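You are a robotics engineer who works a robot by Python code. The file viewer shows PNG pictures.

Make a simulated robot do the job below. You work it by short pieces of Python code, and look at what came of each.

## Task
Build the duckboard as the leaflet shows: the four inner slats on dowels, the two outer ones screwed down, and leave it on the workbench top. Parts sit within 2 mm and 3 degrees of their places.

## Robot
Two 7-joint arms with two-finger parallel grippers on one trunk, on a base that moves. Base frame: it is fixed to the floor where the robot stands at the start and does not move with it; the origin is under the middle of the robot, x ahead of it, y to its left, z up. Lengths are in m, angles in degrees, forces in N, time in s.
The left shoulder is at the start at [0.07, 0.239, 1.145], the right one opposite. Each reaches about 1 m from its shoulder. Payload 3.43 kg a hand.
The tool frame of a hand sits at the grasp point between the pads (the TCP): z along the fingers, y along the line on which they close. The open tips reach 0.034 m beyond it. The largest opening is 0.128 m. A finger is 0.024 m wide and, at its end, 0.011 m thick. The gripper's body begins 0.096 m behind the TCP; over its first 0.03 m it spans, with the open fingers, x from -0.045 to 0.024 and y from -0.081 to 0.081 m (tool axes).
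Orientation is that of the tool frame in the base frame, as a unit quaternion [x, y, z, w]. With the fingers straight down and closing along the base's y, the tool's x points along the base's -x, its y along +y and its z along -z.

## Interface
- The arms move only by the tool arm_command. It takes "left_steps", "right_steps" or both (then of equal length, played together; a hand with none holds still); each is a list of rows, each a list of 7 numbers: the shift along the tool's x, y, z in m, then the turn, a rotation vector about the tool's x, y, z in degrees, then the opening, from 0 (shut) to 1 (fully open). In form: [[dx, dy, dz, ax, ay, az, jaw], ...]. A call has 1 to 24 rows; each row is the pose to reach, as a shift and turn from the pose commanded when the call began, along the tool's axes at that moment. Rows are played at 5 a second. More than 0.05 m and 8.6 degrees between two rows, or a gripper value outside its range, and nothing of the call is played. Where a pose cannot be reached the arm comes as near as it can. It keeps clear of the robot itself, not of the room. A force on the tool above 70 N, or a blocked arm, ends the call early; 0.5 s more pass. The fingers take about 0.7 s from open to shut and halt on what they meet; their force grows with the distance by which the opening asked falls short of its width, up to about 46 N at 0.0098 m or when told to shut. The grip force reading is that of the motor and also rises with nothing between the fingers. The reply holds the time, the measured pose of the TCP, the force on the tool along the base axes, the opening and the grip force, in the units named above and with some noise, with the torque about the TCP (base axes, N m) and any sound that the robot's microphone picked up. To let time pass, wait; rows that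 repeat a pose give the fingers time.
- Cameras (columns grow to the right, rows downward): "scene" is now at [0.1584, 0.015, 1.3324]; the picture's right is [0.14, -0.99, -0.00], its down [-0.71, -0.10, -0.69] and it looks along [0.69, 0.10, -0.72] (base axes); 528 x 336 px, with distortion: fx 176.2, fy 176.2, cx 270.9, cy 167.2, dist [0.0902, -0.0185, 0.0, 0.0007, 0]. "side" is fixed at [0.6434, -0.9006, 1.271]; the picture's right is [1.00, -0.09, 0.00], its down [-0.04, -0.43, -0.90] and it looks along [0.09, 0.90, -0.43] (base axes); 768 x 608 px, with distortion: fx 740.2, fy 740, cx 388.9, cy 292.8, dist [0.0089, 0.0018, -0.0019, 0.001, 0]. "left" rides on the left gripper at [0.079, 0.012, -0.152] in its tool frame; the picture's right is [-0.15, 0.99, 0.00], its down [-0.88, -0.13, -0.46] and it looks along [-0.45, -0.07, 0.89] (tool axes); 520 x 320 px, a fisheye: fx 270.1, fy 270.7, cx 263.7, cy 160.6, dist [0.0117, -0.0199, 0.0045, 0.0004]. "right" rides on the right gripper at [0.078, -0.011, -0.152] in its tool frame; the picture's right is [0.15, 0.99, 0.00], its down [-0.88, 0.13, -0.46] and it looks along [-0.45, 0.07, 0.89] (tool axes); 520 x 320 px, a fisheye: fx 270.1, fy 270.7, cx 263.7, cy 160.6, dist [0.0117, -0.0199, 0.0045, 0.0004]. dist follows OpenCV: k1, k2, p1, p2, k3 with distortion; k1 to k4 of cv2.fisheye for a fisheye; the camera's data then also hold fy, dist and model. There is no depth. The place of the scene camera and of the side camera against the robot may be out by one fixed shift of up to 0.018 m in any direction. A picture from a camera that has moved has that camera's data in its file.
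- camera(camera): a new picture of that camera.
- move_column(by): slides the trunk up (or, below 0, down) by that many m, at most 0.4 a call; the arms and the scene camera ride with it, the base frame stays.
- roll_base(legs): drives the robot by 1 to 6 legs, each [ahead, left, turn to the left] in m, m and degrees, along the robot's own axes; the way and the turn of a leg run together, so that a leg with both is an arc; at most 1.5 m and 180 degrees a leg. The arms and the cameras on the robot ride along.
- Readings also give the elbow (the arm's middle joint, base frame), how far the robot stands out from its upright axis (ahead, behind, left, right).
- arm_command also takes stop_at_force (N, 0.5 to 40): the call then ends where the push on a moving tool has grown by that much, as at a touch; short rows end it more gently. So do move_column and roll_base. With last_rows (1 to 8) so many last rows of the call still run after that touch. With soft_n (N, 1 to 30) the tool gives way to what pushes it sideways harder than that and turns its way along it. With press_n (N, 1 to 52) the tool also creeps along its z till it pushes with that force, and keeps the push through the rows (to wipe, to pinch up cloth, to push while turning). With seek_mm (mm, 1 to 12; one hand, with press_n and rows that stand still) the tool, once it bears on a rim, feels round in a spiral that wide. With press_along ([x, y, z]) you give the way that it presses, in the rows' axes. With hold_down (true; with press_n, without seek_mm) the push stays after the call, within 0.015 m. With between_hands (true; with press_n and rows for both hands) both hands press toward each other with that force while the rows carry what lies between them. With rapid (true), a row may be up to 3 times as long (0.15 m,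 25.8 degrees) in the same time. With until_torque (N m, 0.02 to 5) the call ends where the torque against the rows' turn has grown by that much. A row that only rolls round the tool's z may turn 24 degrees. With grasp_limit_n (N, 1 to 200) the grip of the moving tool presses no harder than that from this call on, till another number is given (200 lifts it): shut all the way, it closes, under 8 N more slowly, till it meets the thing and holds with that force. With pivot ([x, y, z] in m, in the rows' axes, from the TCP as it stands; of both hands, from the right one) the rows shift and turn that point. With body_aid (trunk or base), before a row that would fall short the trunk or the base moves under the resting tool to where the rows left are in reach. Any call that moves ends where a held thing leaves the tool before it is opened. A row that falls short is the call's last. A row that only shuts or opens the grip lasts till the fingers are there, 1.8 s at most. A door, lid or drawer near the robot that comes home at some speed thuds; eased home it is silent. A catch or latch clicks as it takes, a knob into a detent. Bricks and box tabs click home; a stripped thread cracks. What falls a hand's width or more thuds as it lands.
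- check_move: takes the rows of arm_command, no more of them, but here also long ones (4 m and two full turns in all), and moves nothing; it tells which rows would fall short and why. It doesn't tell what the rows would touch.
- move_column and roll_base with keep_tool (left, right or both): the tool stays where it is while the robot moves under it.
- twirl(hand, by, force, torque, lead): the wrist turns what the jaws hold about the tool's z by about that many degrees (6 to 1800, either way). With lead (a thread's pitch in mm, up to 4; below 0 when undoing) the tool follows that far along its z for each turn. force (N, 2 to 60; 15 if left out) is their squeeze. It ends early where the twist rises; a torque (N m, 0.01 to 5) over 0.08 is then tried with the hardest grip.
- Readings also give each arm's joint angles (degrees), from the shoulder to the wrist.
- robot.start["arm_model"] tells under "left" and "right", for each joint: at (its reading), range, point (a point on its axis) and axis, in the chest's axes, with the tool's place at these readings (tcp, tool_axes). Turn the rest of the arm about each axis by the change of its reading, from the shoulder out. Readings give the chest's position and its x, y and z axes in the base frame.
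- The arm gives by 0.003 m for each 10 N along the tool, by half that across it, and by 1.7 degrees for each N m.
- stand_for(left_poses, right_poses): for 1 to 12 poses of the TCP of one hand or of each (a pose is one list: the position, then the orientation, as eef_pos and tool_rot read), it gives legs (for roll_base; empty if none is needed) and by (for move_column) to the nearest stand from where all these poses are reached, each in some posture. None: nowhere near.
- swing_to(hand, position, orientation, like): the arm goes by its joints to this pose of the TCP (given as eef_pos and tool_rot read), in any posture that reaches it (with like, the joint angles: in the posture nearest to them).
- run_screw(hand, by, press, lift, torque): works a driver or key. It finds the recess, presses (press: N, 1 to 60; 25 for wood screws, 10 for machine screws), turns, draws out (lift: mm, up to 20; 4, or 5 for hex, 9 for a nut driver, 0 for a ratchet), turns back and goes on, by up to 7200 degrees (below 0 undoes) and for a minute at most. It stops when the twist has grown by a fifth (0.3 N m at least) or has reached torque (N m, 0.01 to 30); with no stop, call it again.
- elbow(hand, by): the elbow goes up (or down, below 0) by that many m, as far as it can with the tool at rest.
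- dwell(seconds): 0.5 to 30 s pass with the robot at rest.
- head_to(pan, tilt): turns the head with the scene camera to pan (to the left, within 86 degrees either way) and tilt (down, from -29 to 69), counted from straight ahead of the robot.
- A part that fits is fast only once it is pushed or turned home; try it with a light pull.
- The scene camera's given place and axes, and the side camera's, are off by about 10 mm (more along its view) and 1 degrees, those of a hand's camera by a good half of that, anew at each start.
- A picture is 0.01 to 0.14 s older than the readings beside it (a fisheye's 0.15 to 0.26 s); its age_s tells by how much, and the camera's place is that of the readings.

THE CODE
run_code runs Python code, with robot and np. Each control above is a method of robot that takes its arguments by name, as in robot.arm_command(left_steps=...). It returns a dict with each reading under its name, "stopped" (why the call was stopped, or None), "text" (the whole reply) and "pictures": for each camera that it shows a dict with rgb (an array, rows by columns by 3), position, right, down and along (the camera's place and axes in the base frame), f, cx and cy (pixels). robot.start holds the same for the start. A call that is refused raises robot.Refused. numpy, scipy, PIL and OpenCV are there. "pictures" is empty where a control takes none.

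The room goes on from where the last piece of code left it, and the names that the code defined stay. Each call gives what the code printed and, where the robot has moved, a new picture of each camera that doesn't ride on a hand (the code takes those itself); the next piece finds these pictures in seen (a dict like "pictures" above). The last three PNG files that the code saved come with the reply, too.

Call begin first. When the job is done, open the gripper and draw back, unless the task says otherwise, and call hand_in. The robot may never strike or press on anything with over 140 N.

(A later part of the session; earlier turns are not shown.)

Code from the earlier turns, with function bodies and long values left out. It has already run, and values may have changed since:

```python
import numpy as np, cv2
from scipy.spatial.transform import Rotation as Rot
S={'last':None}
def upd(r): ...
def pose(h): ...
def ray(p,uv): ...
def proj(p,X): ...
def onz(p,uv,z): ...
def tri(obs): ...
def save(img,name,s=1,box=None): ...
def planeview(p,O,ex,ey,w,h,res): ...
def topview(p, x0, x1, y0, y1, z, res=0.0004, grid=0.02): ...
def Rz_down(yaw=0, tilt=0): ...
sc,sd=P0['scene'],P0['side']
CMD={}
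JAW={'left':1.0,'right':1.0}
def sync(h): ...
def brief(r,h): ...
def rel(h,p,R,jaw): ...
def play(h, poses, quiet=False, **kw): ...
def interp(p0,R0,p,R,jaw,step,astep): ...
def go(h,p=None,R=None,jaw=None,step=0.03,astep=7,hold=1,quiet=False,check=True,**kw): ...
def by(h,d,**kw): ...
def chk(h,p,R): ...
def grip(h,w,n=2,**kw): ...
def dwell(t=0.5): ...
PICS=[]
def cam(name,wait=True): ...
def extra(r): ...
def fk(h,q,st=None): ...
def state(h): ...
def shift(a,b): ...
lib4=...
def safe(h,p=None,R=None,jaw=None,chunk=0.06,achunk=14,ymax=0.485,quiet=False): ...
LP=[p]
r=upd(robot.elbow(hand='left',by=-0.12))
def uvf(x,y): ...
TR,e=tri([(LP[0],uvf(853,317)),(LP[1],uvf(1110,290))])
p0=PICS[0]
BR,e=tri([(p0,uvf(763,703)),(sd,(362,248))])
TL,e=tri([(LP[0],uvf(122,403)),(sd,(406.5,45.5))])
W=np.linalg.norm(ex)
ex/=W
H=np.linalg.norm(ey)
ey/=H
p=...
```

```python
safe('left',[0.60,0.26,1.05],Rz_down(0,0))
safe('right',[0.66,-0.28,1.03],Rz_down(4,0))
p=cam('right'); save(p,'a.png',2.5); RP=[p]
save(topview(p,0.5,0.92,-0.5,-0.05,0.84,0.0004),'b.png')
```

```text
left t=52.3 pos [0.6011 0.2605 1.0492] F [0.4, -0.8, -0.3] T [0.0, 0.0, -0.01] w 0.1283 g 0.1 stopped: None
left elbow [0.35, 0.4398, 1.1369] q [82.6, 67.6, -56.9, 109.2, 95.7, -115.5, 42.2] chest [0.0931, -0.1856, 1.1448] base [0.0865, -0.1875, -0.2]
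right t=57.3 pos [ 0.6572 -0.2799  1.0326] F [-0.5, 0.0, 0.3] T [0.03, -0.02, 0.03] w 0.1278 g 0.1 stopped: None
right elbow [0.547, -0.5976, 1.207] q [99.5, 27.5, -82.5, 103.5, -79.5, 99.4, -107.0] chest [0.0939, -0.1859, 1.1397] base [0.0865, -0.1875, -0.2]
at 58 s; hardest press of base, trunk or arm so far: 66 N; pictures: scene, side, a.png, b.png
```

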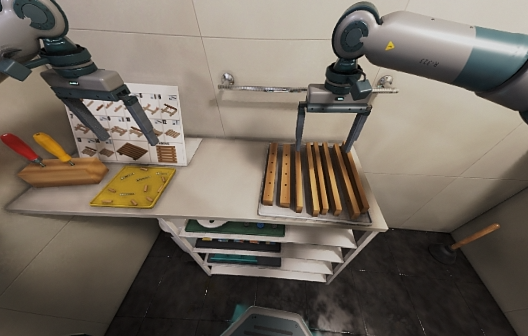

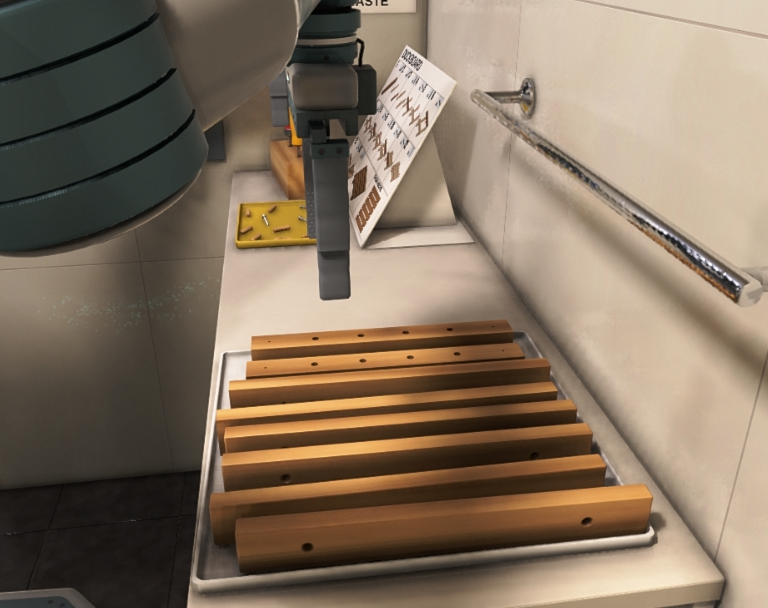

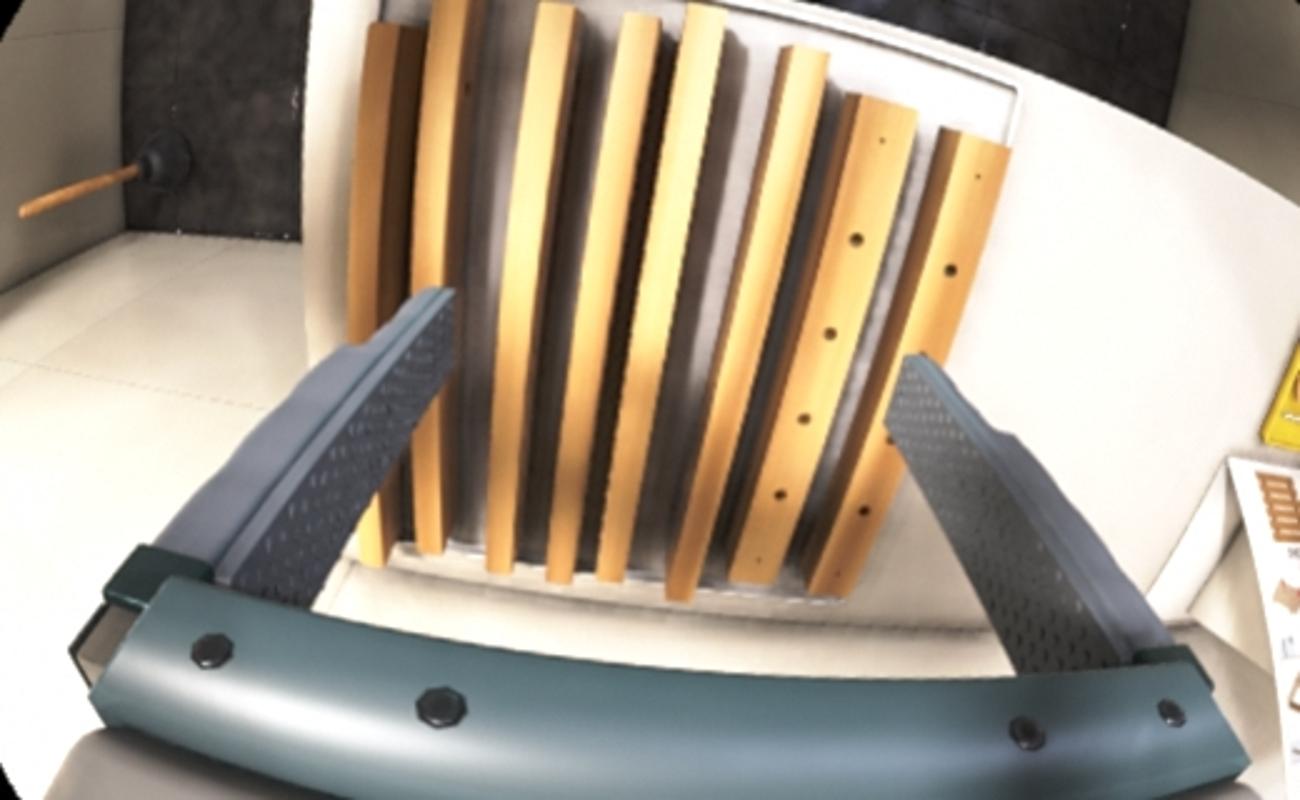

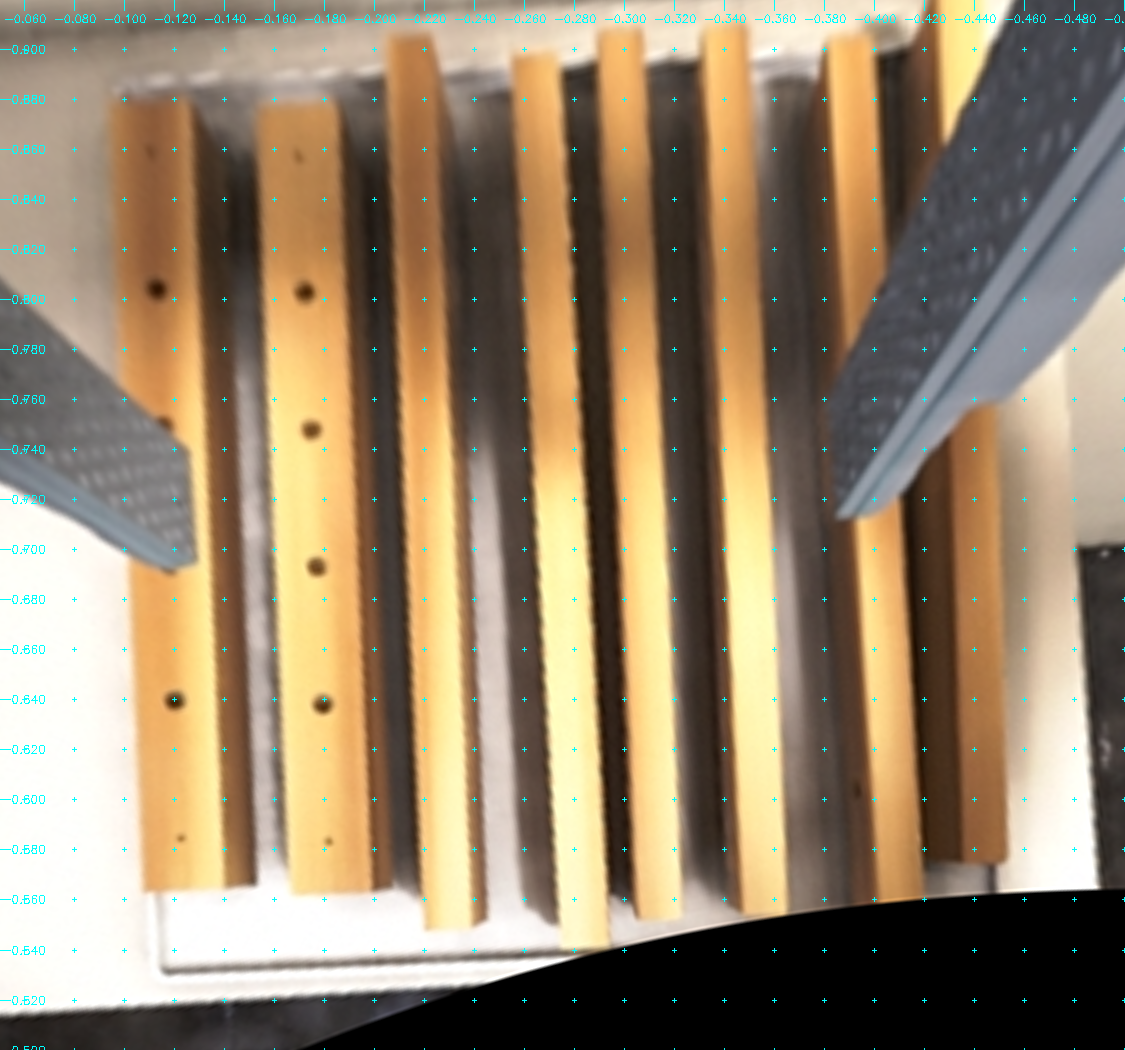

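```python
lib5=r'''
def err(h,p,R):
    q,Q=pose(h); return np.array(p)-q, (R*Q.inv()).as_rotvec(degrees=True)
def fine(h,p,R,tol=0.0003,atol=0.25,n=3,quiet=True,**kw):
    # free air only: close the loop on the measured pose
    for i in range(n):
        e,a=err(h,p,R)
        if np.linalg.norm(e)<tol and np.linalg.norm(a)<atol: break
        sync(h); r=go(h,p,R,hold=1,quiet=True,check=False,**kw)
        if r['stopped']: brief(r,h); raise RuntimeError('stopped')
    sync(h)
    e,a=err(h,p,R)
    if not quiet or np.linalg.norm(e)>0.001 or np.linalg.norm(a)>0.7: print(h,'fine err mm',e*1000,'deg',a)
def mv(h,p=None,R=None,jaw=None,exact=False,quiet=True,step=0.03,astep=7,guard=None):
    sync(h); p0,R0=CMD[h]; p=p0 if p is None else np.array(p,float); R=R0 if R is None else R
    if guard is None: guard=(h=='left' and (S['last']['left_elbow'][1]>0.40 or p[1]>0.15))
    if guard: safe(h,p,R,jaw,quiet=True)
    else:
        r=go(h,p,R,jaw,quiet=True,step=step,astep=astep)
        if r['stopped']: brief(r,h); raise RuntimeError('stopped')
    if exact: fine(h,p,R)
    sync(h)
    if not quiet: print(h,pose(h)[0],'err',err(h,p,R)); state(h)
def lookpose(target,yaw,tilt,dist,h='right',off=8):
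    # pose whose camera sees target between the fingers at this distance
    R=Rz_down(yaw,tilt); c=np.array([0.078,0.012 if h=='left' else -0.011,-0.152])
    a=np.radians(off); d=np.array([-np.sin(a),0,np.cos(a)])
    return np.array(target)-R.apply(c+d*dist),R
'''
open('lib5.py','w').write(lib5); exec(lib5)
print(pose('left')[1].as_quat(), err('left',[0.6,0.26,1.05],Rz_down(0,0)))
T0=np.array([0.70,-0.147,0.838])
for yaw,tilt,dist,off in [(0,0,0.30,18),(0,-10,0.25,18),(30,0,0.27,18),(60,0,0.27,18),(85,-5,0.27,15),(40,20,0.28,15),(0,25,0.27,15),(-30,10,0.27,18),(-60,0,0.28,18),(-85,0,0.27,15),(-20,-10,0.35,20)]:
    p,R=lookpose(T0,yaw,tilt,dist,'right',off)
    print(yaw,tilt,p,chk('right',p,R))
```

```text
[0.    1.    0.002 0.002] (array([-0.0012, -0.0006,  0.0009]), array([-0.2292,  0.2292,  0.    ]))
0 0 [ 0.6853 -0.136   0.9713] every row is in reach
0 -10 [ 0.7156 -0.136   0.9223] every row is in reach
30 0 [ 0.6898 -0.1402  0.9428] every row is in reach
60 0 [ 0.6878 -0.1462  0.9428] every row is in reach
85 -5 [ 0.6906 -0.1285  0.9457] right hand would fall short: row 6 (row 6: joint 7 at its end (1 is at the shoulder); short by 0.031 m and 14.0 degrees; another posture of the arm reaches the last pose; with body_aid the robot looks for a place from which the rows are in reach)
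40 20 [ 0.6659 -0.1613  0.9512] every row is in reach
0 25 [ 0.6614 -0.136   0.94  ] every row is in reach
-30 10 [ 0.6851 -0.1257  0.9402] every row is in reach
-60 0 [ 0.7053 -0.1341  0.9523] every row is in reach
-85 0 [ 0.7117 -0.1541  0.9468] every row is in reach
-20 -10 [ 0.694  -0.1331  1.0194] every row is in reach
at 58 s; hardest press of base, trunk or arm so far: 66 N; pictures: scene, side
```

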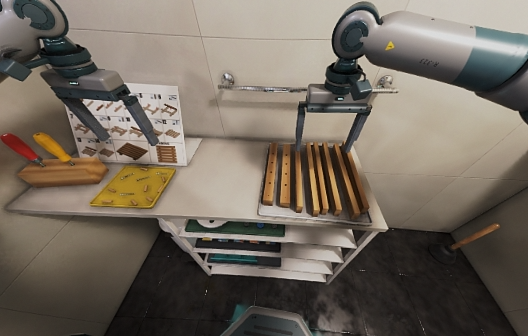

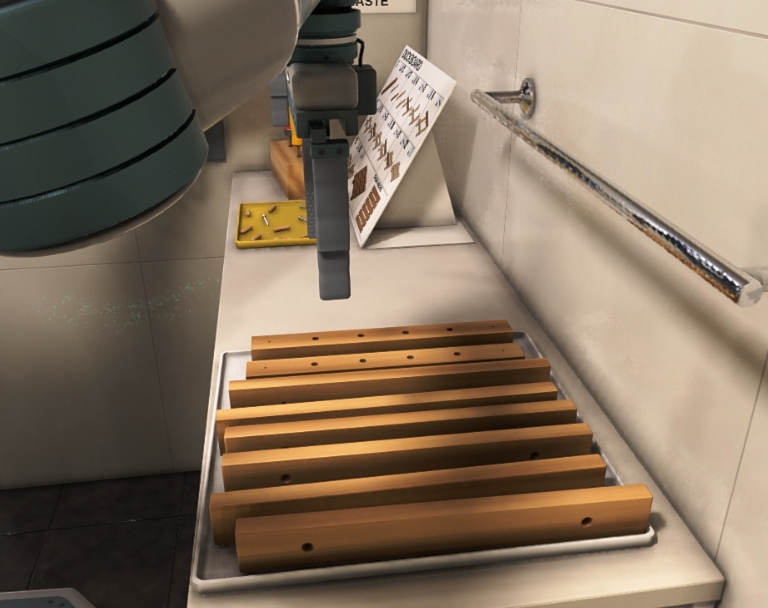

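```python
for yaw,tilt,dist,off in [(0,0,0.30,18),(0,-10,0.25,18),(30,0,0.27,18),(58,0,0.27,18),(40,20,0.28,15),(0,25,0.27,15),(-30,10,0.27,18),(-60,0,0.28,18),(-85,0,0.27,15),(-60,25,0.27,22),(-20,-10,0.35,20)]:
    p,R=lookpose(T0,yaw,tilt,dist,'right',off)
    mv('right',p,R); RP.append(cam('right')); print(yaw,tilt,err('right',p,R),S['last']['right_elbow'])
save(np.vstack([np.hstack([q['rgb'] for q in RP[i:i+3]]) for i in (0,3,6,9)]),'a.png')
```

```text
0 0 (array([-0.0001, -0.0013, -0.001 ]), array([-0.3438, -0.1146,  0.    ])) [0.5858, -0.4622, 1.1779]
0 -10 (array([0.0011, 0.0037, 0.0002]), array([ 0.1142, -0.2125, -0.01  ])) [0.5871, -0.435, 1.1438]
30 0 (array([-0.0019, -0.0033,  0.0009]), array([0.1918, 0.1701, 0.2036])) [0.5854, -0.4621, 1.1616]
58 0 (array([-0.0003, -0.001 ,  0.0007]), array([ 0.0555, -0.1002,  0.002 ])) [0.585, -0.4716, 1.1557]
40 20 (array([0.0013, 0.0008, 0.0004]), array([-0.4337,  0.0699, -0.1957])) [0.5697, -0.5517, 1.1468]
0 25 (array([-0.0018,  0.0007, -0.0003]), array([ 0.3605,  0.07  , -0.0375])) [0.5863, -0.4762, 1.1514]
-30 10 (array([-0.0006,  0.0016,  0.0001]), array([ 0.0031, -0.1384,  0.1433])) [0.588, -0.4402, 1.1453]
-60 0 (array([ 0.0021, -0.001 , -0.    ]), array([-0.1718, -0.2976,  0.1006])) [0.5885, -0.4489, 1.1389]
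-85 0 (array([-0.0018, -0.0011, -0.0006]), array([ 0.    ,  0.    , -0.2677])) [0.587, -0.4682, 1.1367]
-60 25 (array([-0.0007,  0.0003, -0.0004]), array([0.0596, 0.468 , 0.1928])) [0.5761, -0.3353, 1.1851]
-20 -10 (array([-0.0017, -0.0003,  0.0011]), array([ 0.1144, -0.0403, -0.1213])) [0.5819, -0.448, 1.1885]
at 81 s; hardest press of base, trunk or arm so far: 66 N; pictures: scene, side, a.png
```

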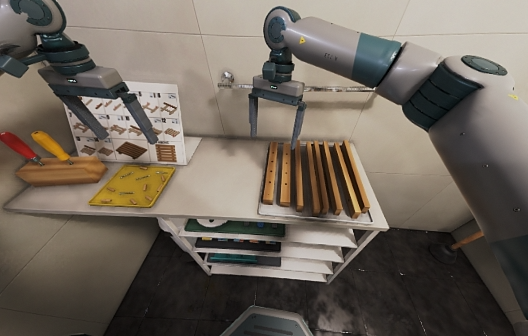

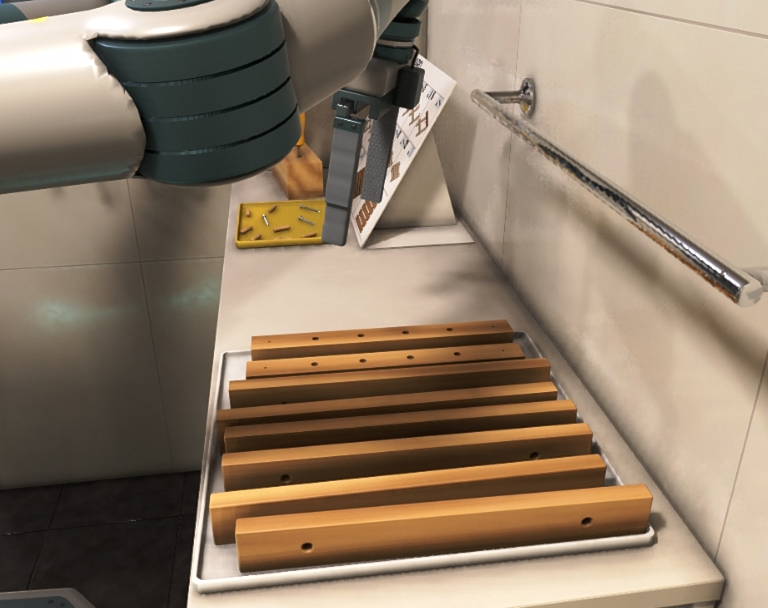

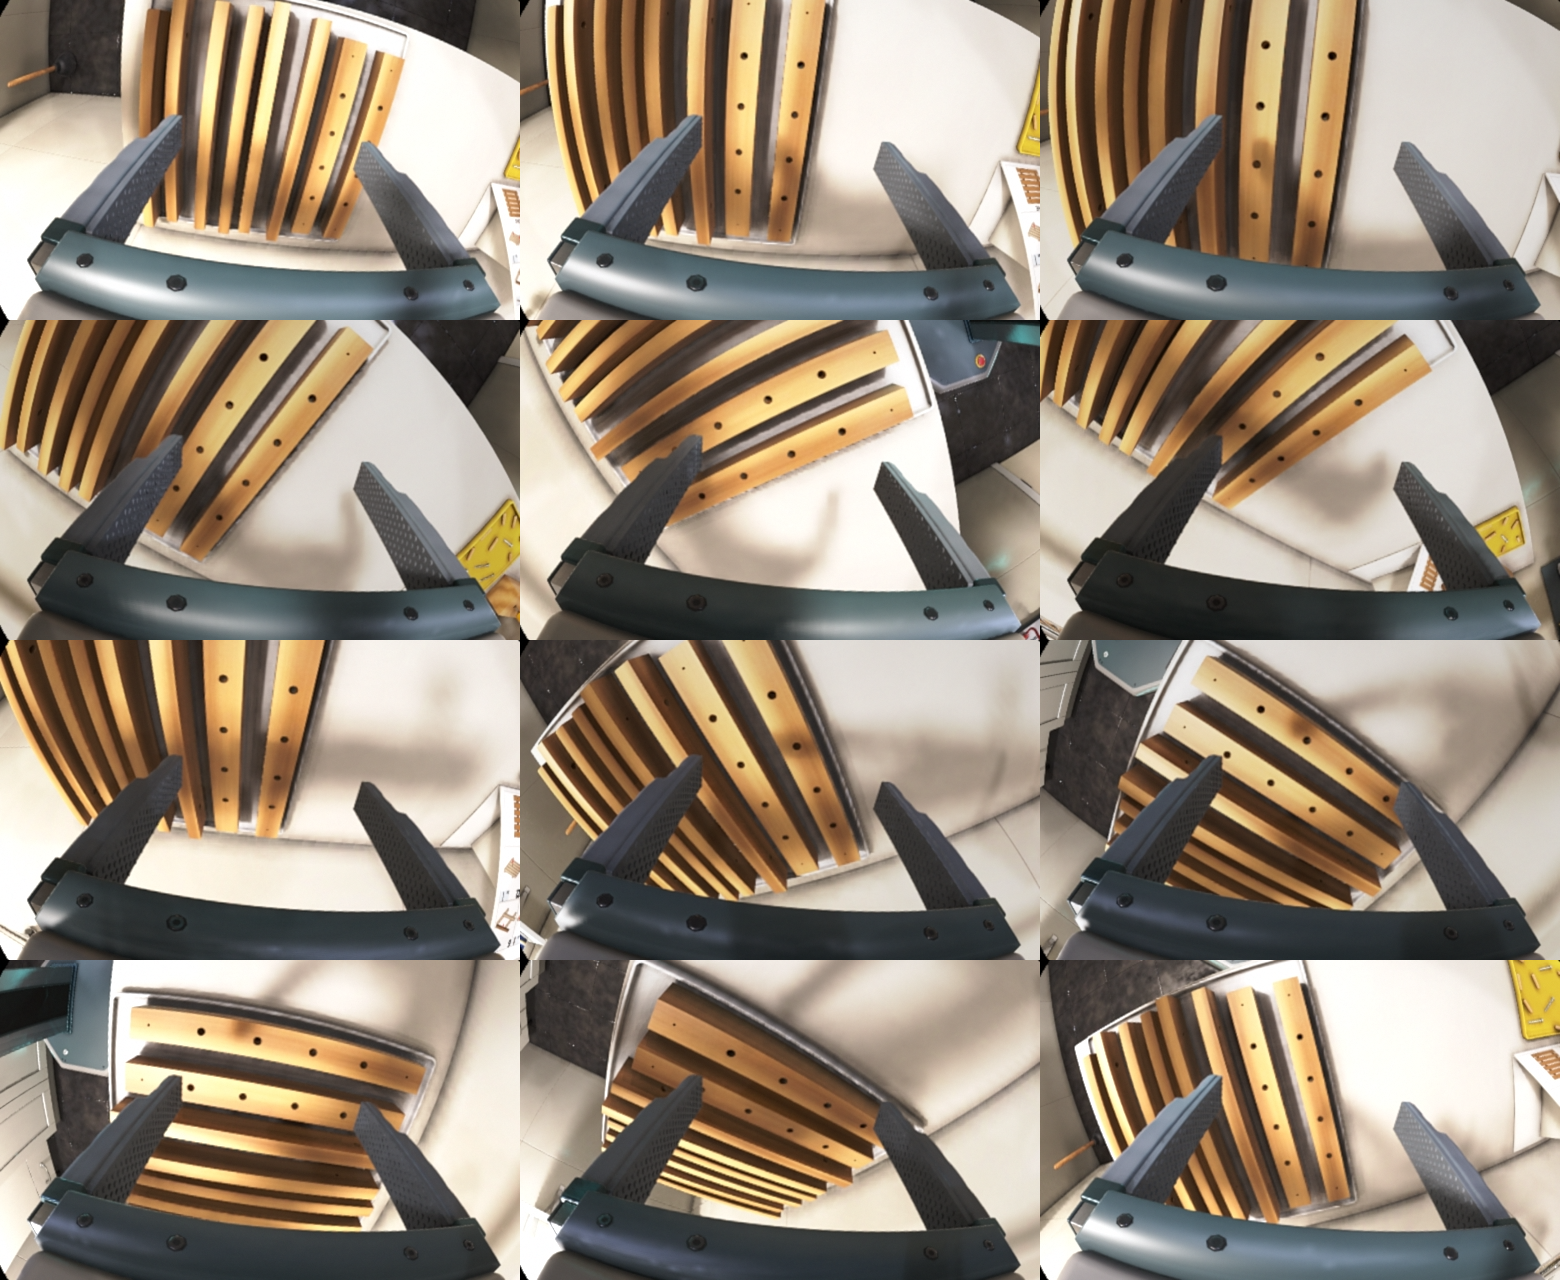

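```python
mv('right',[0.55,-0.46,1.05],Rz_down(0,0),quiet=False)
mv('left',[0.62,0.05,1.02],Rz_down(0,0),quiet=False)
LC=[]
for yaw,tilt,dist,off in [(0,0,0.30,18),(0,-10,0.25,18),(-30,0,0.27,18),(-58,0,0.27,18),(-85,0,0.27,15),(-40,20,0.28,15),(0,25,0.27,15),(30,10,0.27,18),(60,0,0.28,18),(80,0,0.27,15),(50,20,0.27,22),(20,-10,0.35,20)]:
    p,R=lookpose(T0,yaw,tilt,dist,'left',off)
    c=chk('left',p,R)
    if 'every row' not in c: print(yaw,tilt,c); continue
    mv('left',p,R); LC.append(cam('left')); print(yaw,tilt,err('left',p,R),S['last']['left_elbow'])
L=[q['rgb'] for q in LC]+[LC[0]['rgb']*0]*12
save(np.vstack([np.hstack(L[i:i+3]) for i in (0,3,6,9)]),'a.png')
```

```text
right [ 0.5477 -0.4622  1.0497] err (array([0.0023, 0.0022, 0.0003]), array([-0.2292, -0.2292,  0.    ]))
right elbow [0.4163, -0.765, 1.1947] q [101.7, 55.8, -76.8, 125.6, -70.8, 104.1, -107.2] chest [0.0942, -0.1869, 1.1306] base [0.0865, -0.1875, -0.2]
left [0.6192 0.0492 1.0225] err (array([ 0.0008,  0.0008, -0.0025]), array([ 0.    , -0.1146, -0.1146]))
left elbow [0.4696, 0.3453, 1.1861] q [98.1, 47.6, -80.4, 115.1, 101.7, -101.8, 69.5] chest [0.0937, -0.1875, 1.1364] base [0.0865, -0.1875, -0.2]
0 0 (array([-0.    ,  0.0012,  0.0019]), array([-0.1146, -0.1146, -0.1146])) [0.5746, 0.158, 1.1703]
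0 -10 (array([ 0.0016, -0.0006, -0.0013]), array([0.1442, 0.13  , 0.3326])) [0.5823, 0.1368, 1.1365]
-30 0 (array([-0.0012,  0.0004,  0.0006]), array([-0.3103, -0.2727,  0.0178])) [0.5778, 0.1649, 1.1479]
-58 0 (array([-0.0009,  0.0002,  0.0006]), array([ 0.3562, -0.0664, -0.1023])) [0.5733, 0.1694, 1.1477]
-85 0 (array([ 0.0009, -0.0008,  0.0005]), array([0.    , 0.    , 0.0561])) [0.5754, 0.1661, 1.1463]
-40 20 (array([ 0.    ,  0.0009, -0.0008]), array([-0.2796,  0.0894,  0.0973])) [0.5427, 0.2451, 1.122]
0 25 (array([ 0.0017, -0.0018,  0.0008]), array([ 0.1367,  0.1819, -0.0871])) [0.5731, 0.177, 1.1134]
30 10 (array([-0.0026,  0.001 , -0.0005]), array([ 0.1271, -0.2218, -0.026 ])) [0.5798, 0.1421, 1.1458]
60 0 (array([ 0.0011, -0.0005, -0.001 ]), array([ 0.0992,  0.0573, -0.0015])) [0.5762, 0.1522, 1.1323]
80 0 (array([-0.0022,  0.0011, -0.0008]), array([-0.1614,  0.0141, -0.1834])) [0.5747, 0.1632, 1.1319]
50 20 (array([ 0.0026, -0.0017,  0.0021]), array([-0.0354,  0.0288,  0.4089])) [0.5851, 0.0798, 1.1823]
20 -10 (array([-0.0007,  0.0013, -0.0016]), array([-0.0613,  0.2009, -0.1169])) [0.5746, 0.1497, 1.19]
at 116 s; hardest press of base, trunk or arm so far: 66 N; pictures: scene, side, a.png
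```

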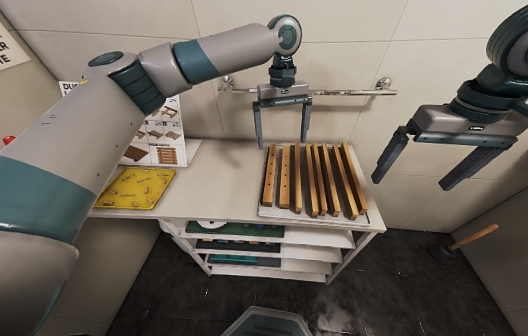

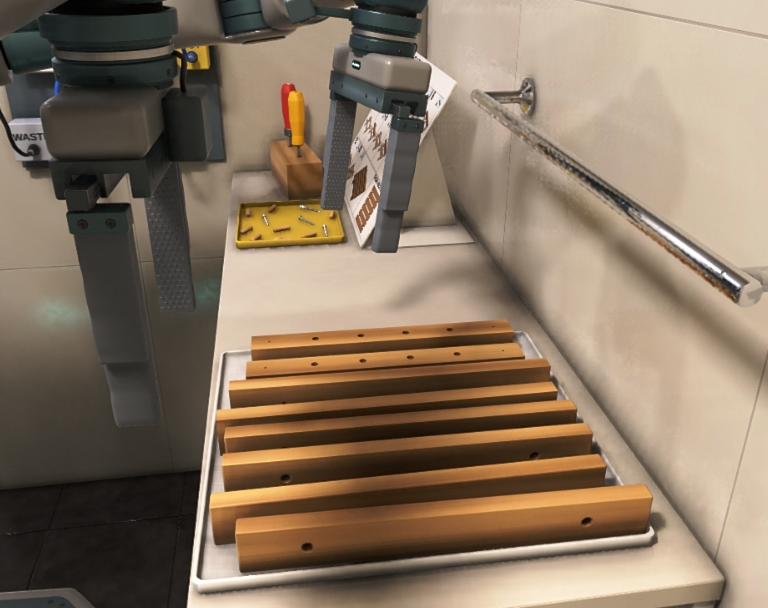

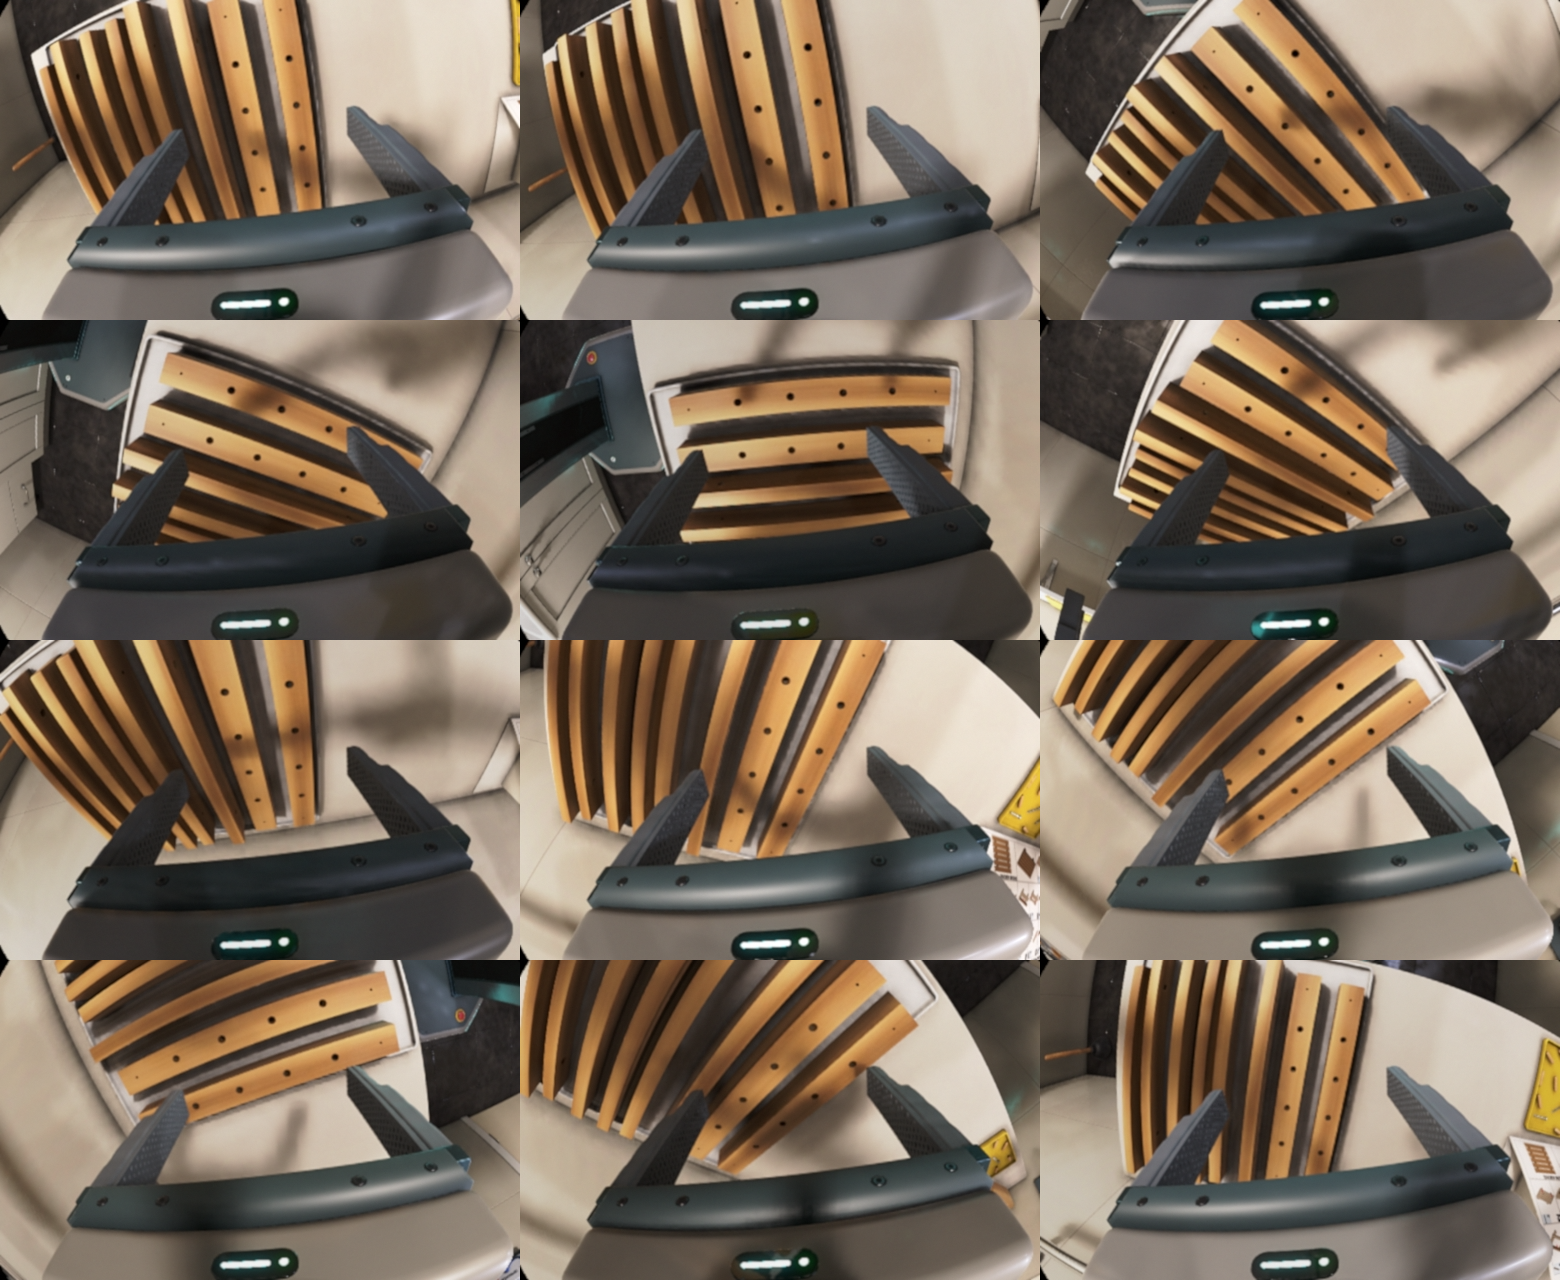

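```python
lib6=r'''
from scipy.optimize import least_squares
from scipy import ndimage as ndi
CAL={'left':np.zeros(6),'right':np.zeros(6),'side':np.zeros(6),'scene':np.zeros(6)}
def cal(p,x=None):
    if p.get('cal'): p=p['raw']
    x=CAL[p['name']] if x is None else x
    M=np.array([p['right'],p['down'],p['along']]).T
    U,_,V=np.linalg.svd(M); M=U@V
    q=dict(p); q['position']=np.array(p['position'])+M@x[:3]
    M2=M@Rot.from_rotvec(x[3:6]).as_matrix()
    q['right'],q['down'],q['along']=M2.T; q['cal']=True; q['raw']=p
    if len(x)>6: q['f']=p['f']*(1+x[6]); q['fy']=p['fy']*(1+x[6])
    return q
def blob(p,uv,rad,search=8):
    # dark round spot near uv, of about this radius in px
    g=np.log(p['rgb'][...,0].astype(float)+25)
    u,v=int(round(uv[0])),int(round(uv[1])); m=int(search+3*rad+3)
    H,W=g.shape
    if u<3 or v<3 or u>W-4 or v>H-4: return None
    G=np.pad(g,m,mode='edge')[v:v+2*m+1,u:u+2*m+1]
    s=max(0.9,rad/1.414); L=ndi.gaussian_laplace(G,s)*s*s
    hxx=ndi.gaussian_filter(G,s,order=(0,2)); hyy=ndi.gaussian_filter(G,s,order=(2,0)); hxy=ndi.gaussian_filter(G,s,order=(1,1))
    D=((hxx+hyy)/2-np.sqrt(((hxx-hyy)/2)**2+hxy**2))*s*s
    yy,xx=np.mgrid[-m:m+1,-m:m+1]
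    D2=np.where(xx**2+yy**2<=search**2,D,-9)
    j,i=np.unravel_index(D2.argmax(),D.shape); sc=D2[j,i]
    cx,cy=i-m,j-m
    G=np.exp(G)
    for it in range(4):
        rr=np.hypot(xx-cx,yy-cy); ring=(rr>rad+1.5)&(rr<rad+3.2)
        A=np.c_[np.ones(ring.sum()),xx[ring],yy[ring]]; co=np.linalg.lstsq(A,G[ring],rcond=None)[0]
        bg=co[0]+co[1]*xx+co[2]*yy; d=1-G/np.maximum(bg,1)
        ins=rr<=rad+2; mx=d[ins].max()
        w=np.clip((d-0.15*mx)/(0.55*mx+1e-9),0,1)*ins
        if w.sum()<1e-6: return None
        cx,cy=(w*xx).sum()/w.sum(),(w*yy).sum()/w.sum()
    rough=np.std(G[ring]-bg[ring])/np.mean(G[ring])
    return np.array([u+cx,v+cy]),sc,rough
'''
open('lib6.py','w').write(lib6); exec(lib6)
Hs=np.array([[0.585,-0.1228],[0.6397,-0.1202],[0.6945,-0.118],[0.749,-0.1155],[0.804,-0.113],[0.859,-0.1108],[0.583,-0.1817],[0.638,-0.1795],[0.693,-0.177],[0.7477,-0.1748],[0.8027,-0.1724],[0.8575,-0.1698]])
Hs=np.c_[Hs,np.full(12,0.838)]; Hr=np.array([0.0015,.004,.004,.004,.004,.0015]*2)
allp=RP+LC
def collect(Hs,search):
    obs=[]
    for k,p in enumerate(allp):
        q=cal(p)
        for i,X in enumerate(Hs):
            if Hr[i]<0.003 and search>4: continue
            rad=Hr[i]/np.linalg.norm(X-q['position'])*270
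            b=blob(q,proj(q,X)[0],rad,search)
            if b and b[1]>(0.06 if Hr[i]>0.003 else 0.02) and b[2]<0.09: obs.append((k,i,b[0]))
    return obs
def solve(obs,Hs):
    def res(x):
        X=x[12:].reshape(-1,3); qs=[cal(p,x[:6] if p['name']=='left' else x[6:12]) for p in allp]
        return np.concatenate([proj(qs[k],X[i])[0]-uv for k,i,uv in obs]+[(X-Hs).ravel()*1])
    s=least_squares(res,np.r_[CAL['left'],CAL['right'],Hs.ravel()],loss='soft_l1',f_scale=0.4,x_scale=0.001)
    r=s.fun[:2*len(obs)].reshape(-1,2); print(len(obs),'median',np.median(np.linalg.norm(r,axis=1)),'rms',np.sqrt((r**2).mean()))
    return s,r
obs=collect(Hs,12); s,r=solve(obs,Hs); CAL['left']=s.x[:6]; CAL['right']=s.x[6:12]; H2=s.x[12:].reshape(-1,3)
for o in (0,6):
    H2[o]=2*H2[o+1]-H2[o+2]; H2[o+5]=2*H2[o+4]-H2[o+3]
obs=collect(H2,3); s,r=solve(obs,H2); CAL['left']=s.x[:6]; CAL['right']=s.x[6:12]; H2=s.x[12:].reshape(-1,3)
print(CAL); print(H2); print(np.linalg.norm(np.diff(H2,axis=0),axis=1))
ks=np.array([o[0] for o in obs])
for k in range(len(allp)): print(k,(ks==k).sum(),r[ks==k].mean(0),r[ks==k].std(0))
cov=np.linalg.inv(s.jac.T@s.jac)*0.3**2; print(np.sqrt(np.diag(cov))[:15])
```

```text
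177 median 0.6630977193843357 rms 0.683773239952545
245 median 0.6476180630284324 rms 0.5956015853101231
{'left': array([-0.0014,  0.0121, -0.009 ,  0.0062, -0.0002,  0.0073]), 'right': array([-0.005 ,  0.0015,  0.0089,  0.0135, -0.0036,  0.012 ]), 'side': array([0., 0., 0., 0., 0., 0.]), 'scene': array([0., 0., 0., 0., 0., 0.])}
[[ 0.5878 -0.1292  0.8395]
 [ 0.6416 -0.1276  0.8389]
 [ 0.6953 -0.1259  0.8387]
 [ 0.7493 -0.1244  0.838 ]
 [ 0.8034 -0.1225  0.8373]
 [ 0.8584 -0.1208  0.8354]
 [ 0.5858 -0.187   0.8396]
 [ 0.6393 -0.1857  0.839 ]
 [ 0.6932 -0.184   0.8384]
 [ 0.7473 -0.1824  0.8377]
 [ 0.8013 -0.1808  0.8369]
 [ 0.8545 -0.1787  0.8372]]
[0.0538 0.0538 0.054  0.0541 0.0551 0.2806 0.0536 0.0539 0.0541 0.054  0.0532]
0 11 [ 0.5541 -0.1219] [0.1279 0.2958]
1 12 [0.1961 1.1931] [0.2268 0.1639]
2 9 [0.0797 0.0547] [0.2819 0.3198]
3 11 [0.6315 0.3174] [0.2884 0.203 ]
4 9 [-0.2456 -0.239 ] [0.2542 0.2339]
5 9 [1.2491 0.3822] [0.686  0.4176]
6 9 [1.1383 0.1395] [0.2084 0.2189]
7 11 [-0.6198 -0.3025] [0.2919 0.3793]
8 10 [-0.7778 -0.3574] [0.3926 0.1271]
9 11 [-1.6042 -0.268 ] [0.4893 0.1725]
10 10 [-0.0854  0.0563] [0.2005 0.3432]
11 12 [-0.2639 -0.1188] [0.1378 0.1247]
12 10 [0.0288 0.101 ] [0.0907 0.1432]
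13 9 [-0.0642  0.1823] [0.1373 0.1264]
14 11 [0.7171 0.44  ] [0.1256 0.176 ]
15 9 [-0.0188 -0.0757] [0.0963 0.1036]
16 10 [0.5324 0.66  ] [0.3941 0.3826]
17 10 [0.4555 0.242 ] [0.1334 0.1882]
18 9 [0.5227 0.0181] [0.2121 0.1729]
19 11 [-0.2697 -0.0793] [0.2288 0.3281]
20 10 [-0.3724 -0.7379] [0.1228 0.125 ]
21 11 [-0.1358  0.1237] [0.2156 0.1202]
22 11 [-0.7474 -0.7006] [0.2285 0.3144]
23 10 [-0.2437 -0.5646] [0.0917 0.1337]
[0.0004 0.0005 0.0006 0.0016 0.0014 0.0015 0.0004 0.0004 0.0005 0.0012 0.0013 0.0014 0.0002 0.0002 0.0003]
at 116 s; hardest press of base, trunk or arm so far: 66 N; pictures: none, as the robot has not moved
```

```python
for p in allp[:4]+allp[12:16]:
    M=np.array([p['right'],p['down'],p['along']]).T
    print(p['name'],p['tR'].inv().apply(p['position']-p['tp']),(p['tR'].inv()*Rot.from_matrix(M)).as_rotvec(degrees=True))
for name in('right','left'):
  ob=[o for o in obs if allp[o[0]]['name']==name]
  for usef in (0,1):
    def res(x):
        X=x[7:].reshape(-1,3); c=x[:7].copy(); c[6]*=usef; qs={k:cal(allp[k],c) for k in set(o[0] for o in ob)}
        return np.concatenate([proj(qs[k],X[i])[0]-uv for k,i,uv in ob]+[(X-H2).ravel()*1,[x[6]]])
    s2=least_squares(res,np.r_[CAL[name],0,H2.ravel()],loss='soft_l1',f_scale=0.6,x_scale=0.001)
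    r=s2.fun[:2*len(ob)].reshape(-1,2); print(name,usef,s2.x[:7],'rms',np.sqrt((r**2).mean()))
    X=s2.x[7:].reshape(-1,3); print(X[[1,4,7,10]], np.linalg.norm(X[4]-X[1])/3)
    ks=np.array([o[0] for o in ob]); print(np.array([r[ks==k].mean(0) for k in sorted(set(ks))]).T.round(2))
```

```text
right [ 0.0755 -0.0121 -0.1514] [-22.2982 -19.2931  79.8829]
right [ 0.0772 -0.011  -0.1506] [-22.3099 -19.2893  79.7764]
right [ 0.0769 -0.0092 -0.1521] [-22.0912 -19.4553  79.8693]
right [ 0.0767 -0.0125 -0.1529] [-22.2828 -19.1999  79.9503]
left [ 0.0793  0.0114 -0.1517] [-20.022  -23.172   96.4734]
left [ 0.0791  0.0119 -0.1524] [-20.0825 -23.1758  96.373 ]
left [ 0.0803  0.0117 -0.1512] [-20.0436 -23.3657  96.3268]
left [ 0.0793  0.0113 -0.152 ] [-20.0503 -23.1005  96.2824]
right 0 [-0.0054  0.0003  0.0083  0.0067 -0.0027  0.0057 -0.    ] rms 0.5330591307387317
[[ 0.6419 -0.1285  0.839 ]
 [ 0.8046 -0.1223  0.8376]
 [ 0.6402 -0.1868  0.8389]
 [ 0.8031 -0.1809  0.837 ]] 0.05424683281542081
[[ 0.08  0.01 -0.18  0.2  -0.67  0.9   1.05 -0.38 -0.12 -0.37  0.59 -0.26]
 [-0.08  1.03  0.35  0.   -1.04 -0.13  0.16 -0.03 -0.13 -0.07  0.18 -0.35]]
right 1 [-0.0051  0.0003  0.0131  0.0067 -0.0045  0.0071 -0.016 ] rms 0.5237813508183403
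[[ 0.6422 -0.1284  0.8393]
 [ 0.8046 -0.1225  0.8377]
 [ 0.6403 -0.1866  0.8394]
 [ 0.803  -0.1811  0.8371]] 0.05417155237024402
[[-0.05  0.06 -0.23  0.21 -0.67  0.91  1.02 -0.43 -0.1  -0.35  0.53 -0.12]
 [-0.12  1.07  0.3  -0.02 -1.08 -0.09  0.16 -0.04 -0.11 -0.09  0.22 -0.26]]
left 0 [-0.      0.011  -0.002   0.0081 -0.0037  0.0108  0.    ] rms 0.321823976652922
[[ 0.6428 -0.1275  0.8394]
 [ 0.8004 -0.1233  0.8372]
 [ 0.6405 -0.1839  0.8392]
 [ 0.7977 -0.1799  0.8376]] 0.052544542294256806
[[ 0.16 -0.15  0.47 -0.52 -0.15  0.09  0.46 -0.05 -0.12  0.02 -0.44  0.14]
 [ 0.09 -0.03  0.28 -0.2   0.35 -0.05 -0.17  0.03 -0.45  0.22  0.11 -0.31]]
left 1 [ 0.0001  0.0107 -0.0004  0.007  -0.004   0.0106 -0.007 ] rms 0.32020168872154253
[[ 0.6428 -0.1275  0.8395]
 [ 0.8005 -0.1232  0.8373]
 [ 0.6405 -0.1839  0.8394]
 [ 0.7978 -0.18    0.8377]] 0.05259999460194484
[[ 0.16 -0.16  0.47 -0.51 -0.13  0.08  0.47 -0.04 -0.12  0.   -0.41  0.14]
 [ 0.08 -0.05  0.27 -0.2   0.35 -0.04 -0.16  0.01 -0.44  0.24  0.09 -0.32]]
at 116 s; hardest press of base, trunk or arm so far: 66 N; pictures: none, as the robot has not moved
```

```python
MOUNT={}
for name in('left','right'):
    ps=[p for p in allp if p['name']==name]
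    t=np.mean([p['tR'].inv().apply(p['position']-p['tp']) for p in ps],0)
    Rm=Rot.concatenate([p['tR'].inv()*Rot.from_matrix(np.array([p['right'],p['down'],p['along']]).T) for p in ps]).mean()
    MOUNT[name]=(t,Rm); print(name,t)
def mixp(p,a,b):
    t,Rm=MOUNT[p['name']]
    pos=p['tp']+p['tR'].apply(t); R1=p['tR']*Rm; R0=Rot.from_matrix(np.array([p['right'],p['down'],p['along']]).T)
    q=dict(p); q['position']=p['position']+(pos-p['position'])*a
    R=R0*Rot.from_rotvec((R0.inv()*R1).as_rotvec()*b); q['right'],q['down'],q['along']=R.as_matrix().T
    return q
for name in('right','left'):
  ob=[o for o in obs if allp[o[0]]['name']==name]
  for a,b in [(0,0),(1,1),(1,0),(0.5,0.5),(-1,-1)]:
    pp={k:mixp(allp[k],a,b) for k in set(o[0] for o in ob)}
    def res(x):
        X=x[6:].reshape(-1,3); qs={k:cal(pp[k],x[:6]) for k in pp}
        return np.concatenate([proj(qs[k],X[i])[0]-uv for k,i,uv in ob]+[(X-H2).ravel()*1])
    s2=least_squares(res,np.r_[CAL[name],H2.ravel()],loss='soft_l1',f_scale=0.6,x_scale=0.001)
    r=s2.fun[:2*len(ob)].reshape(-1,2); X=s2.x[6:].reshape(-1,3)
    print(name,a,b,s2.x[:6],'rms %.3f'%np.sqrt((r**2).mean()),X[1],X[4], np.linalg.norm(X[4]-X[1])/3)
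```

```text
left [ 0.0787  0.0116 -0.1516]
right [ 0.0768 -0.0114 -0.1522]
right 0 0 [-0.0054  0.0003  0.0083  0.0067 -0.0027  0.0057] rms 0.533 [ 0.6419 -0.1285  0.839 ] [ 0.8046 -0.1223  0.8376] 0.0542468328220524
right 1 1 [-0.0044 -0.0034  0.0115  0.0012 -0.0049  0.0037] rms 0.528 [ 0.6409 -0.1284  0.8372] [ 0.8016 -0.1222  0.8365] 0.05361879535564748
right 1 0 [-0.0036 -0.001   0.0094  0.0069 -0.0093  0.0059] rms 0.781 [ 0.6409 -0.1284  0.838 ] [ 0.8029 -0.1228  0.8366] 0.054044630953133964
right 0.5 0.5 [-0.0049 -0.0016  0.01    0.0035 -0.004   0.0046] rms 0.400 [ 0.6415 -0.1285  0.8381] [ 0.8031 -0.1223  0.8372] 0.053877998387827725
right -1 -1 [-0.0069  0.0045  0.0045  0.0145  0.0002  0.0088] rms 1.139 [ 0.6424 -0.1284  0.8404] [ 0.8074 -0.1224  0.8383] 0.05503995228284154
left 0 0 [-0.      0.011  -0.002   0.0081 -0.0037  0.0108] rms 0.322 [ 0.6428 -0.1275  0.8394] [ 0.8004 -0.1233  0.8372] 0.05254454226061454
left 1 1 [-0.0001  0.0091 -0.0059  0.0002 -0.0051  0.0115] rms 0.399 [ 0.6423 -0.1274  0.8374] [ 0.8031 -0.1231  0.8356] 0.053630840555809245
left 1 0 [-0.0011  0.0108 -0.012   0.0014 -0.0039  0.0152] rms 0.531 [ 0.6411 -0.127   0.8379] [ 0.8055 -0.1231  0.8355] 0.05482294594837461
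left 0.5 0.5 [-0.0001  0.01   -0.0036  0.0041 -0.0043  0.0108] rms 0.261 [ 0.6426 -0.1274  0.8383] [ 0.8016 -0.1232  0.8364] 0.053032540477055023
left -1 -1 [-0.0005  0.0137 -0.0004  0.0173  0.0003  0.0061] rms 0.764 [ 0.6429 -0.1276  0.8415] [ 0.7983 -0.1227  0.8388] 0.05185772410689544
at 116 s; hardest press of base, trunk or arm so far: 66 N; pictures: none, as the robot has not moved
```

```python
def cam(name,wait=True):
    if wait: dwell(0.5)
    p=robot.camera(camera=name)['pictures'][name]
    if name in('left','right'):
        p['tp'],p['tR']=pose(name); p['width']=S['last'][name+'_width']; p['cmd']=CMD[name]; p['st']=dict(S['last'])
    p['name']=name; p['id']=len(PICS); PICS.append(p)
    return p
p,R=lookpose(T0,-60,0,0.25,'left',15)
mv('left',p,R); base=CMD['left']
TEST=[]
steps=[(0,0,0),(1,0,0),(2,0,0),(3,0,0),(4,0,0),(3,0,0),(2,0,0),(1,0,0),(0,0,0),(0,1,0),(0,2,0),(0,3,0),(0,2,0),(0,1,0),(0,0,0),(0,20,0),(0,0,0),(0,-20,0),(0,0,0),(20,0,0),(0,0,0),(-20,0,0),(0,0,0),(0,0,30),(0,0,0),(0,0,30),(0,0,0)]
for d in steps:
    go('left',base[0]+np.array(d)/1000,base[1],quiet=True,check=False); TEST.append(cam('left'))
def seen_shift(p,ref):
    # shift of the camera as seen in the picture, with the orientation taken as fixed
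    q=cal(ref); q=dict(q); q['rgb']=p['rgb']; q['position']=q['position']+(p['cmd'][0]-ref['cmd'][0])
    D=[]
    for i in (1,2,3,4,7,8,9):
        b=blob(q,proj(q,H2[i])[0],0.004/np.linalg.norm(H2[i]-q['position'])*270,5)
        if b and b[1]>0.06 and b[2]<0.09: D.append(H2[i]-onz(q,b[0],H2[i,2])[0])
    return np.mean(D,0)[:2]
s0=seen_shift(TEST[0],TEST[0])
for d,p in zip(steps,TEST):
    print(d,'tcp err',((p['tp']-p['cmd'][0])*1000).round(1),'cam err',((p['position']-TEST[0]['position'])*1000-d).round(1),'seen err',((seen_shift(p,TEST[0])-s0)*1000).round(2),(p['tR']*base[1].inv()).as_rotvec(degrees=True).round(2),p['st']['chest position'])
```

```text
(0, 0, 0) tcp err [-0.1  0.   0. ] cam err [0. 0. 0.] seen err [0. 0.] [ 0.14 -0.21  0.26] [0.0937, -0.1877, 1.1418]
(1, 0, 0) tcp err [ 1.3 -0.1  1.3] cam err [ 1.6  0.3 -1.1] seen err [0.94 0.17] [ 0.08 -0.31  0.26] [0.0937, -0.1877, 1.1418]
(2, 0, 0) tcp err [ 0.8 -0.1  1.2] cam err [ 1.8  0.3 -0.8] seen err [ 0.95 -0.81] [ 0.08 -0.31  0.26] [0.0937, -0.1877, 1.1418]
(3, 0, 0) tcp err [-0.2  0.   1.2] cam err [ 0.8  0.3 -0.8] seen err [-0.04 -0.78] [ 0.08 -0.31  0.26] [0.0937, -0.1877, 1.1418]
(4, 0, 0) tcp err [1.2 0.8 0.9] cam err [1.1 0.8 0.4] seen err [0.47 0.02] [ 0.08 -0.31  0.26] [0.0937, -0.1877, 1.1418]
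(3, 0, 0) tcp err [2.2 0.8 0.9] cam err [2.1 0.8 0.4] seen err [ 1.46 -0.01] [ 0.08 -0.31  0.26] [0.0937, -0.1877, 1.1418]
(2, 0, 0) tcp err [ 0.6 -0.1  0.6] cam err [ 1.5  0.3 -0.9] seen err [0.49 0.4 ] [ 0.08 -0.31  0.26] [0.0937, -0.1877, 1.1418]
(1, 0, 0) tcp err [ 1.  -0.8  0.6] cam err [ 0.8  1.1 -0.1] seen err [0.41 0.16] [ 0.08 -0.31  0.26] [0.0937, -0.1877, 1.1418]
(0, 0, 0) tcp err [ 2.  -0.7  0.6] cam err [ 1.8  1.1 -0.1] seen err [1.43 0.2 ] [ 0.08 -0.31  0.26] [0.0937, -0.1877, 1.1418]
(0, 1, 0) tcp err [ 2.1  0.4 -0.2] cam err [ 1.8  0.3 -0.4] seen err [1.31 0.11] [ 0.08 -0.31  0.26] [0.0937, -0.1877, 1.1418]
(0, 2, 0) tcp err [1.  0.4 0.4] cam err [1.4 2.7 0.2] seen err [0.93 0.68] [ 0.08 -0.31  0.26] [0.0937, -0.1877, 1.1418]
(0, 3, 0) tcp err [ 1.  -0.6  0.5] cam err [1.4 1.7 0.2] seen err [ 0.99 -0.33] [ 0.08 -0.31  0.26] [0.0937, -0.1877, 1.1418]
(0, 2, 0) tcp err [ 2.  -1.   0.5] cam err [1.6 0.9 0.3] seen err [ 1.05 -0.4 ] [ 0.08 -0.31  0.26] [0.0937, -0.1877, 1.1418]
(0, 1, 0) tcp err [ 0.8 -0.9  0.9] cam err [1.8 0.8 0.5] seen err [ 1.06 -0.48] [ 0.08 -0.31  0.26] [0.0937, -0.1877, 1.1418]
(0, 0, 0) tcp err [ 1.2 -0.5  0.5] cam err [1.8 0.8 0.9] seen err [ 1.07 -0.53] [ 0.08 -0.31  0.26] [0.0937, -0.1877, 1.1418]
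(0, 20, 0) tcp err [0.5 0.  2.2] cam err [ 1.2 -0.8 -0.9] seen err [ 0.56 -0.12] [ 0.14 -0.21  0.26] [0.0937, -0.1876, 1.1418]
(0, 0, 0) tcp err [0.  0.  0.9] cam err [0.  1.1 0. ] seen err [-0.34  0.7 ] [ 0.04 -0.16  0.1 ] [0.0944, -0.1895, 1.1427]
(0, -20, 0) tcp err [-1.  -1.7  0.4] cam err [-0.6 -1.7 -0.5] seen err [-0.8  -1.58] [ 0.04 -0.16  0.16] [0.0939, -0.1878, 1.142]
(0, 0, 0) tcp err [ 1.3 -1.5 -0.8] cam err [-0.9  1.  -1.9] seen err [-0.39 -0.41] [ 0.04 -0.16  0.16] [0.0939, -0.1878, 1.142]
(20, 0, 0) tcp err [ 0.3 -1.3 -0.9] cam err [-0.6  0.1 -1.5] seen err [-0.21 -0.26] [-0.01 -0.26  0.16] [0.094, -0.1878, 1.142]
(0, 0, 0) tcp err [ 0.2 -0.1 -0.1] cam err [-1.6 -0.7  0.1] seen err [-1.39 -0.82] [-0.01 -0.26  0.16] [0.0939, -0.1878, 1.142]
(-20, 0, 0) tcp err [-1.  -1.9 -0.4] cam err [ 0.2 -0.3 -1.2] seen err [-1.05 -1.16] [-0.01 -0.26  0.16] [0.0954, -0.1886, 1.1386]
(0, 0, 0) tcp err [ 0.5 -1.1 -0.3] cam err [ 0.8  0.1 -1. ] seen err [-0.18 -0.74] [ 0.1  -0.06  0.26] [0.0955, -0.1887, 1.1386]
(0, 0, 30) tcp err [-0.7 -1.3  2.8] cam err [ 1.2 -0.9  0.6] seen err [-0.37 -1.64] [ 0.04 -0.16  0.26] [0.0955, -0.1887, 1.1386]
(0, 0, 0) tcp err [-0.2  0.6  2.1] cam err [ 0.  -0.4  1.1] seen err [-0.67 -0.69] [ 0.1  -0.06  0.26] [0.0956, -0.1886, 1.1386]
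(0, 0, 30) tcp err [0.2 0.6 0.9] cam err [-0.2  1.5 -0.2] seen err [0.08 0.56] [ 0.04 -0.16  0.26] [0.0954, -0.1887, 1.1386]
(0, 0, 0) tcp err [ 2.2 -0.2  1.3] cam err [0.6 1.  0.3] seen err [1.07 0.48] [ 0.04 -0.16  0.26] [0.095, -0.1884, 1.1337]
at 150 s; hardest press of base, trunk or arm so far: 66 N; pictures: scene, side
```

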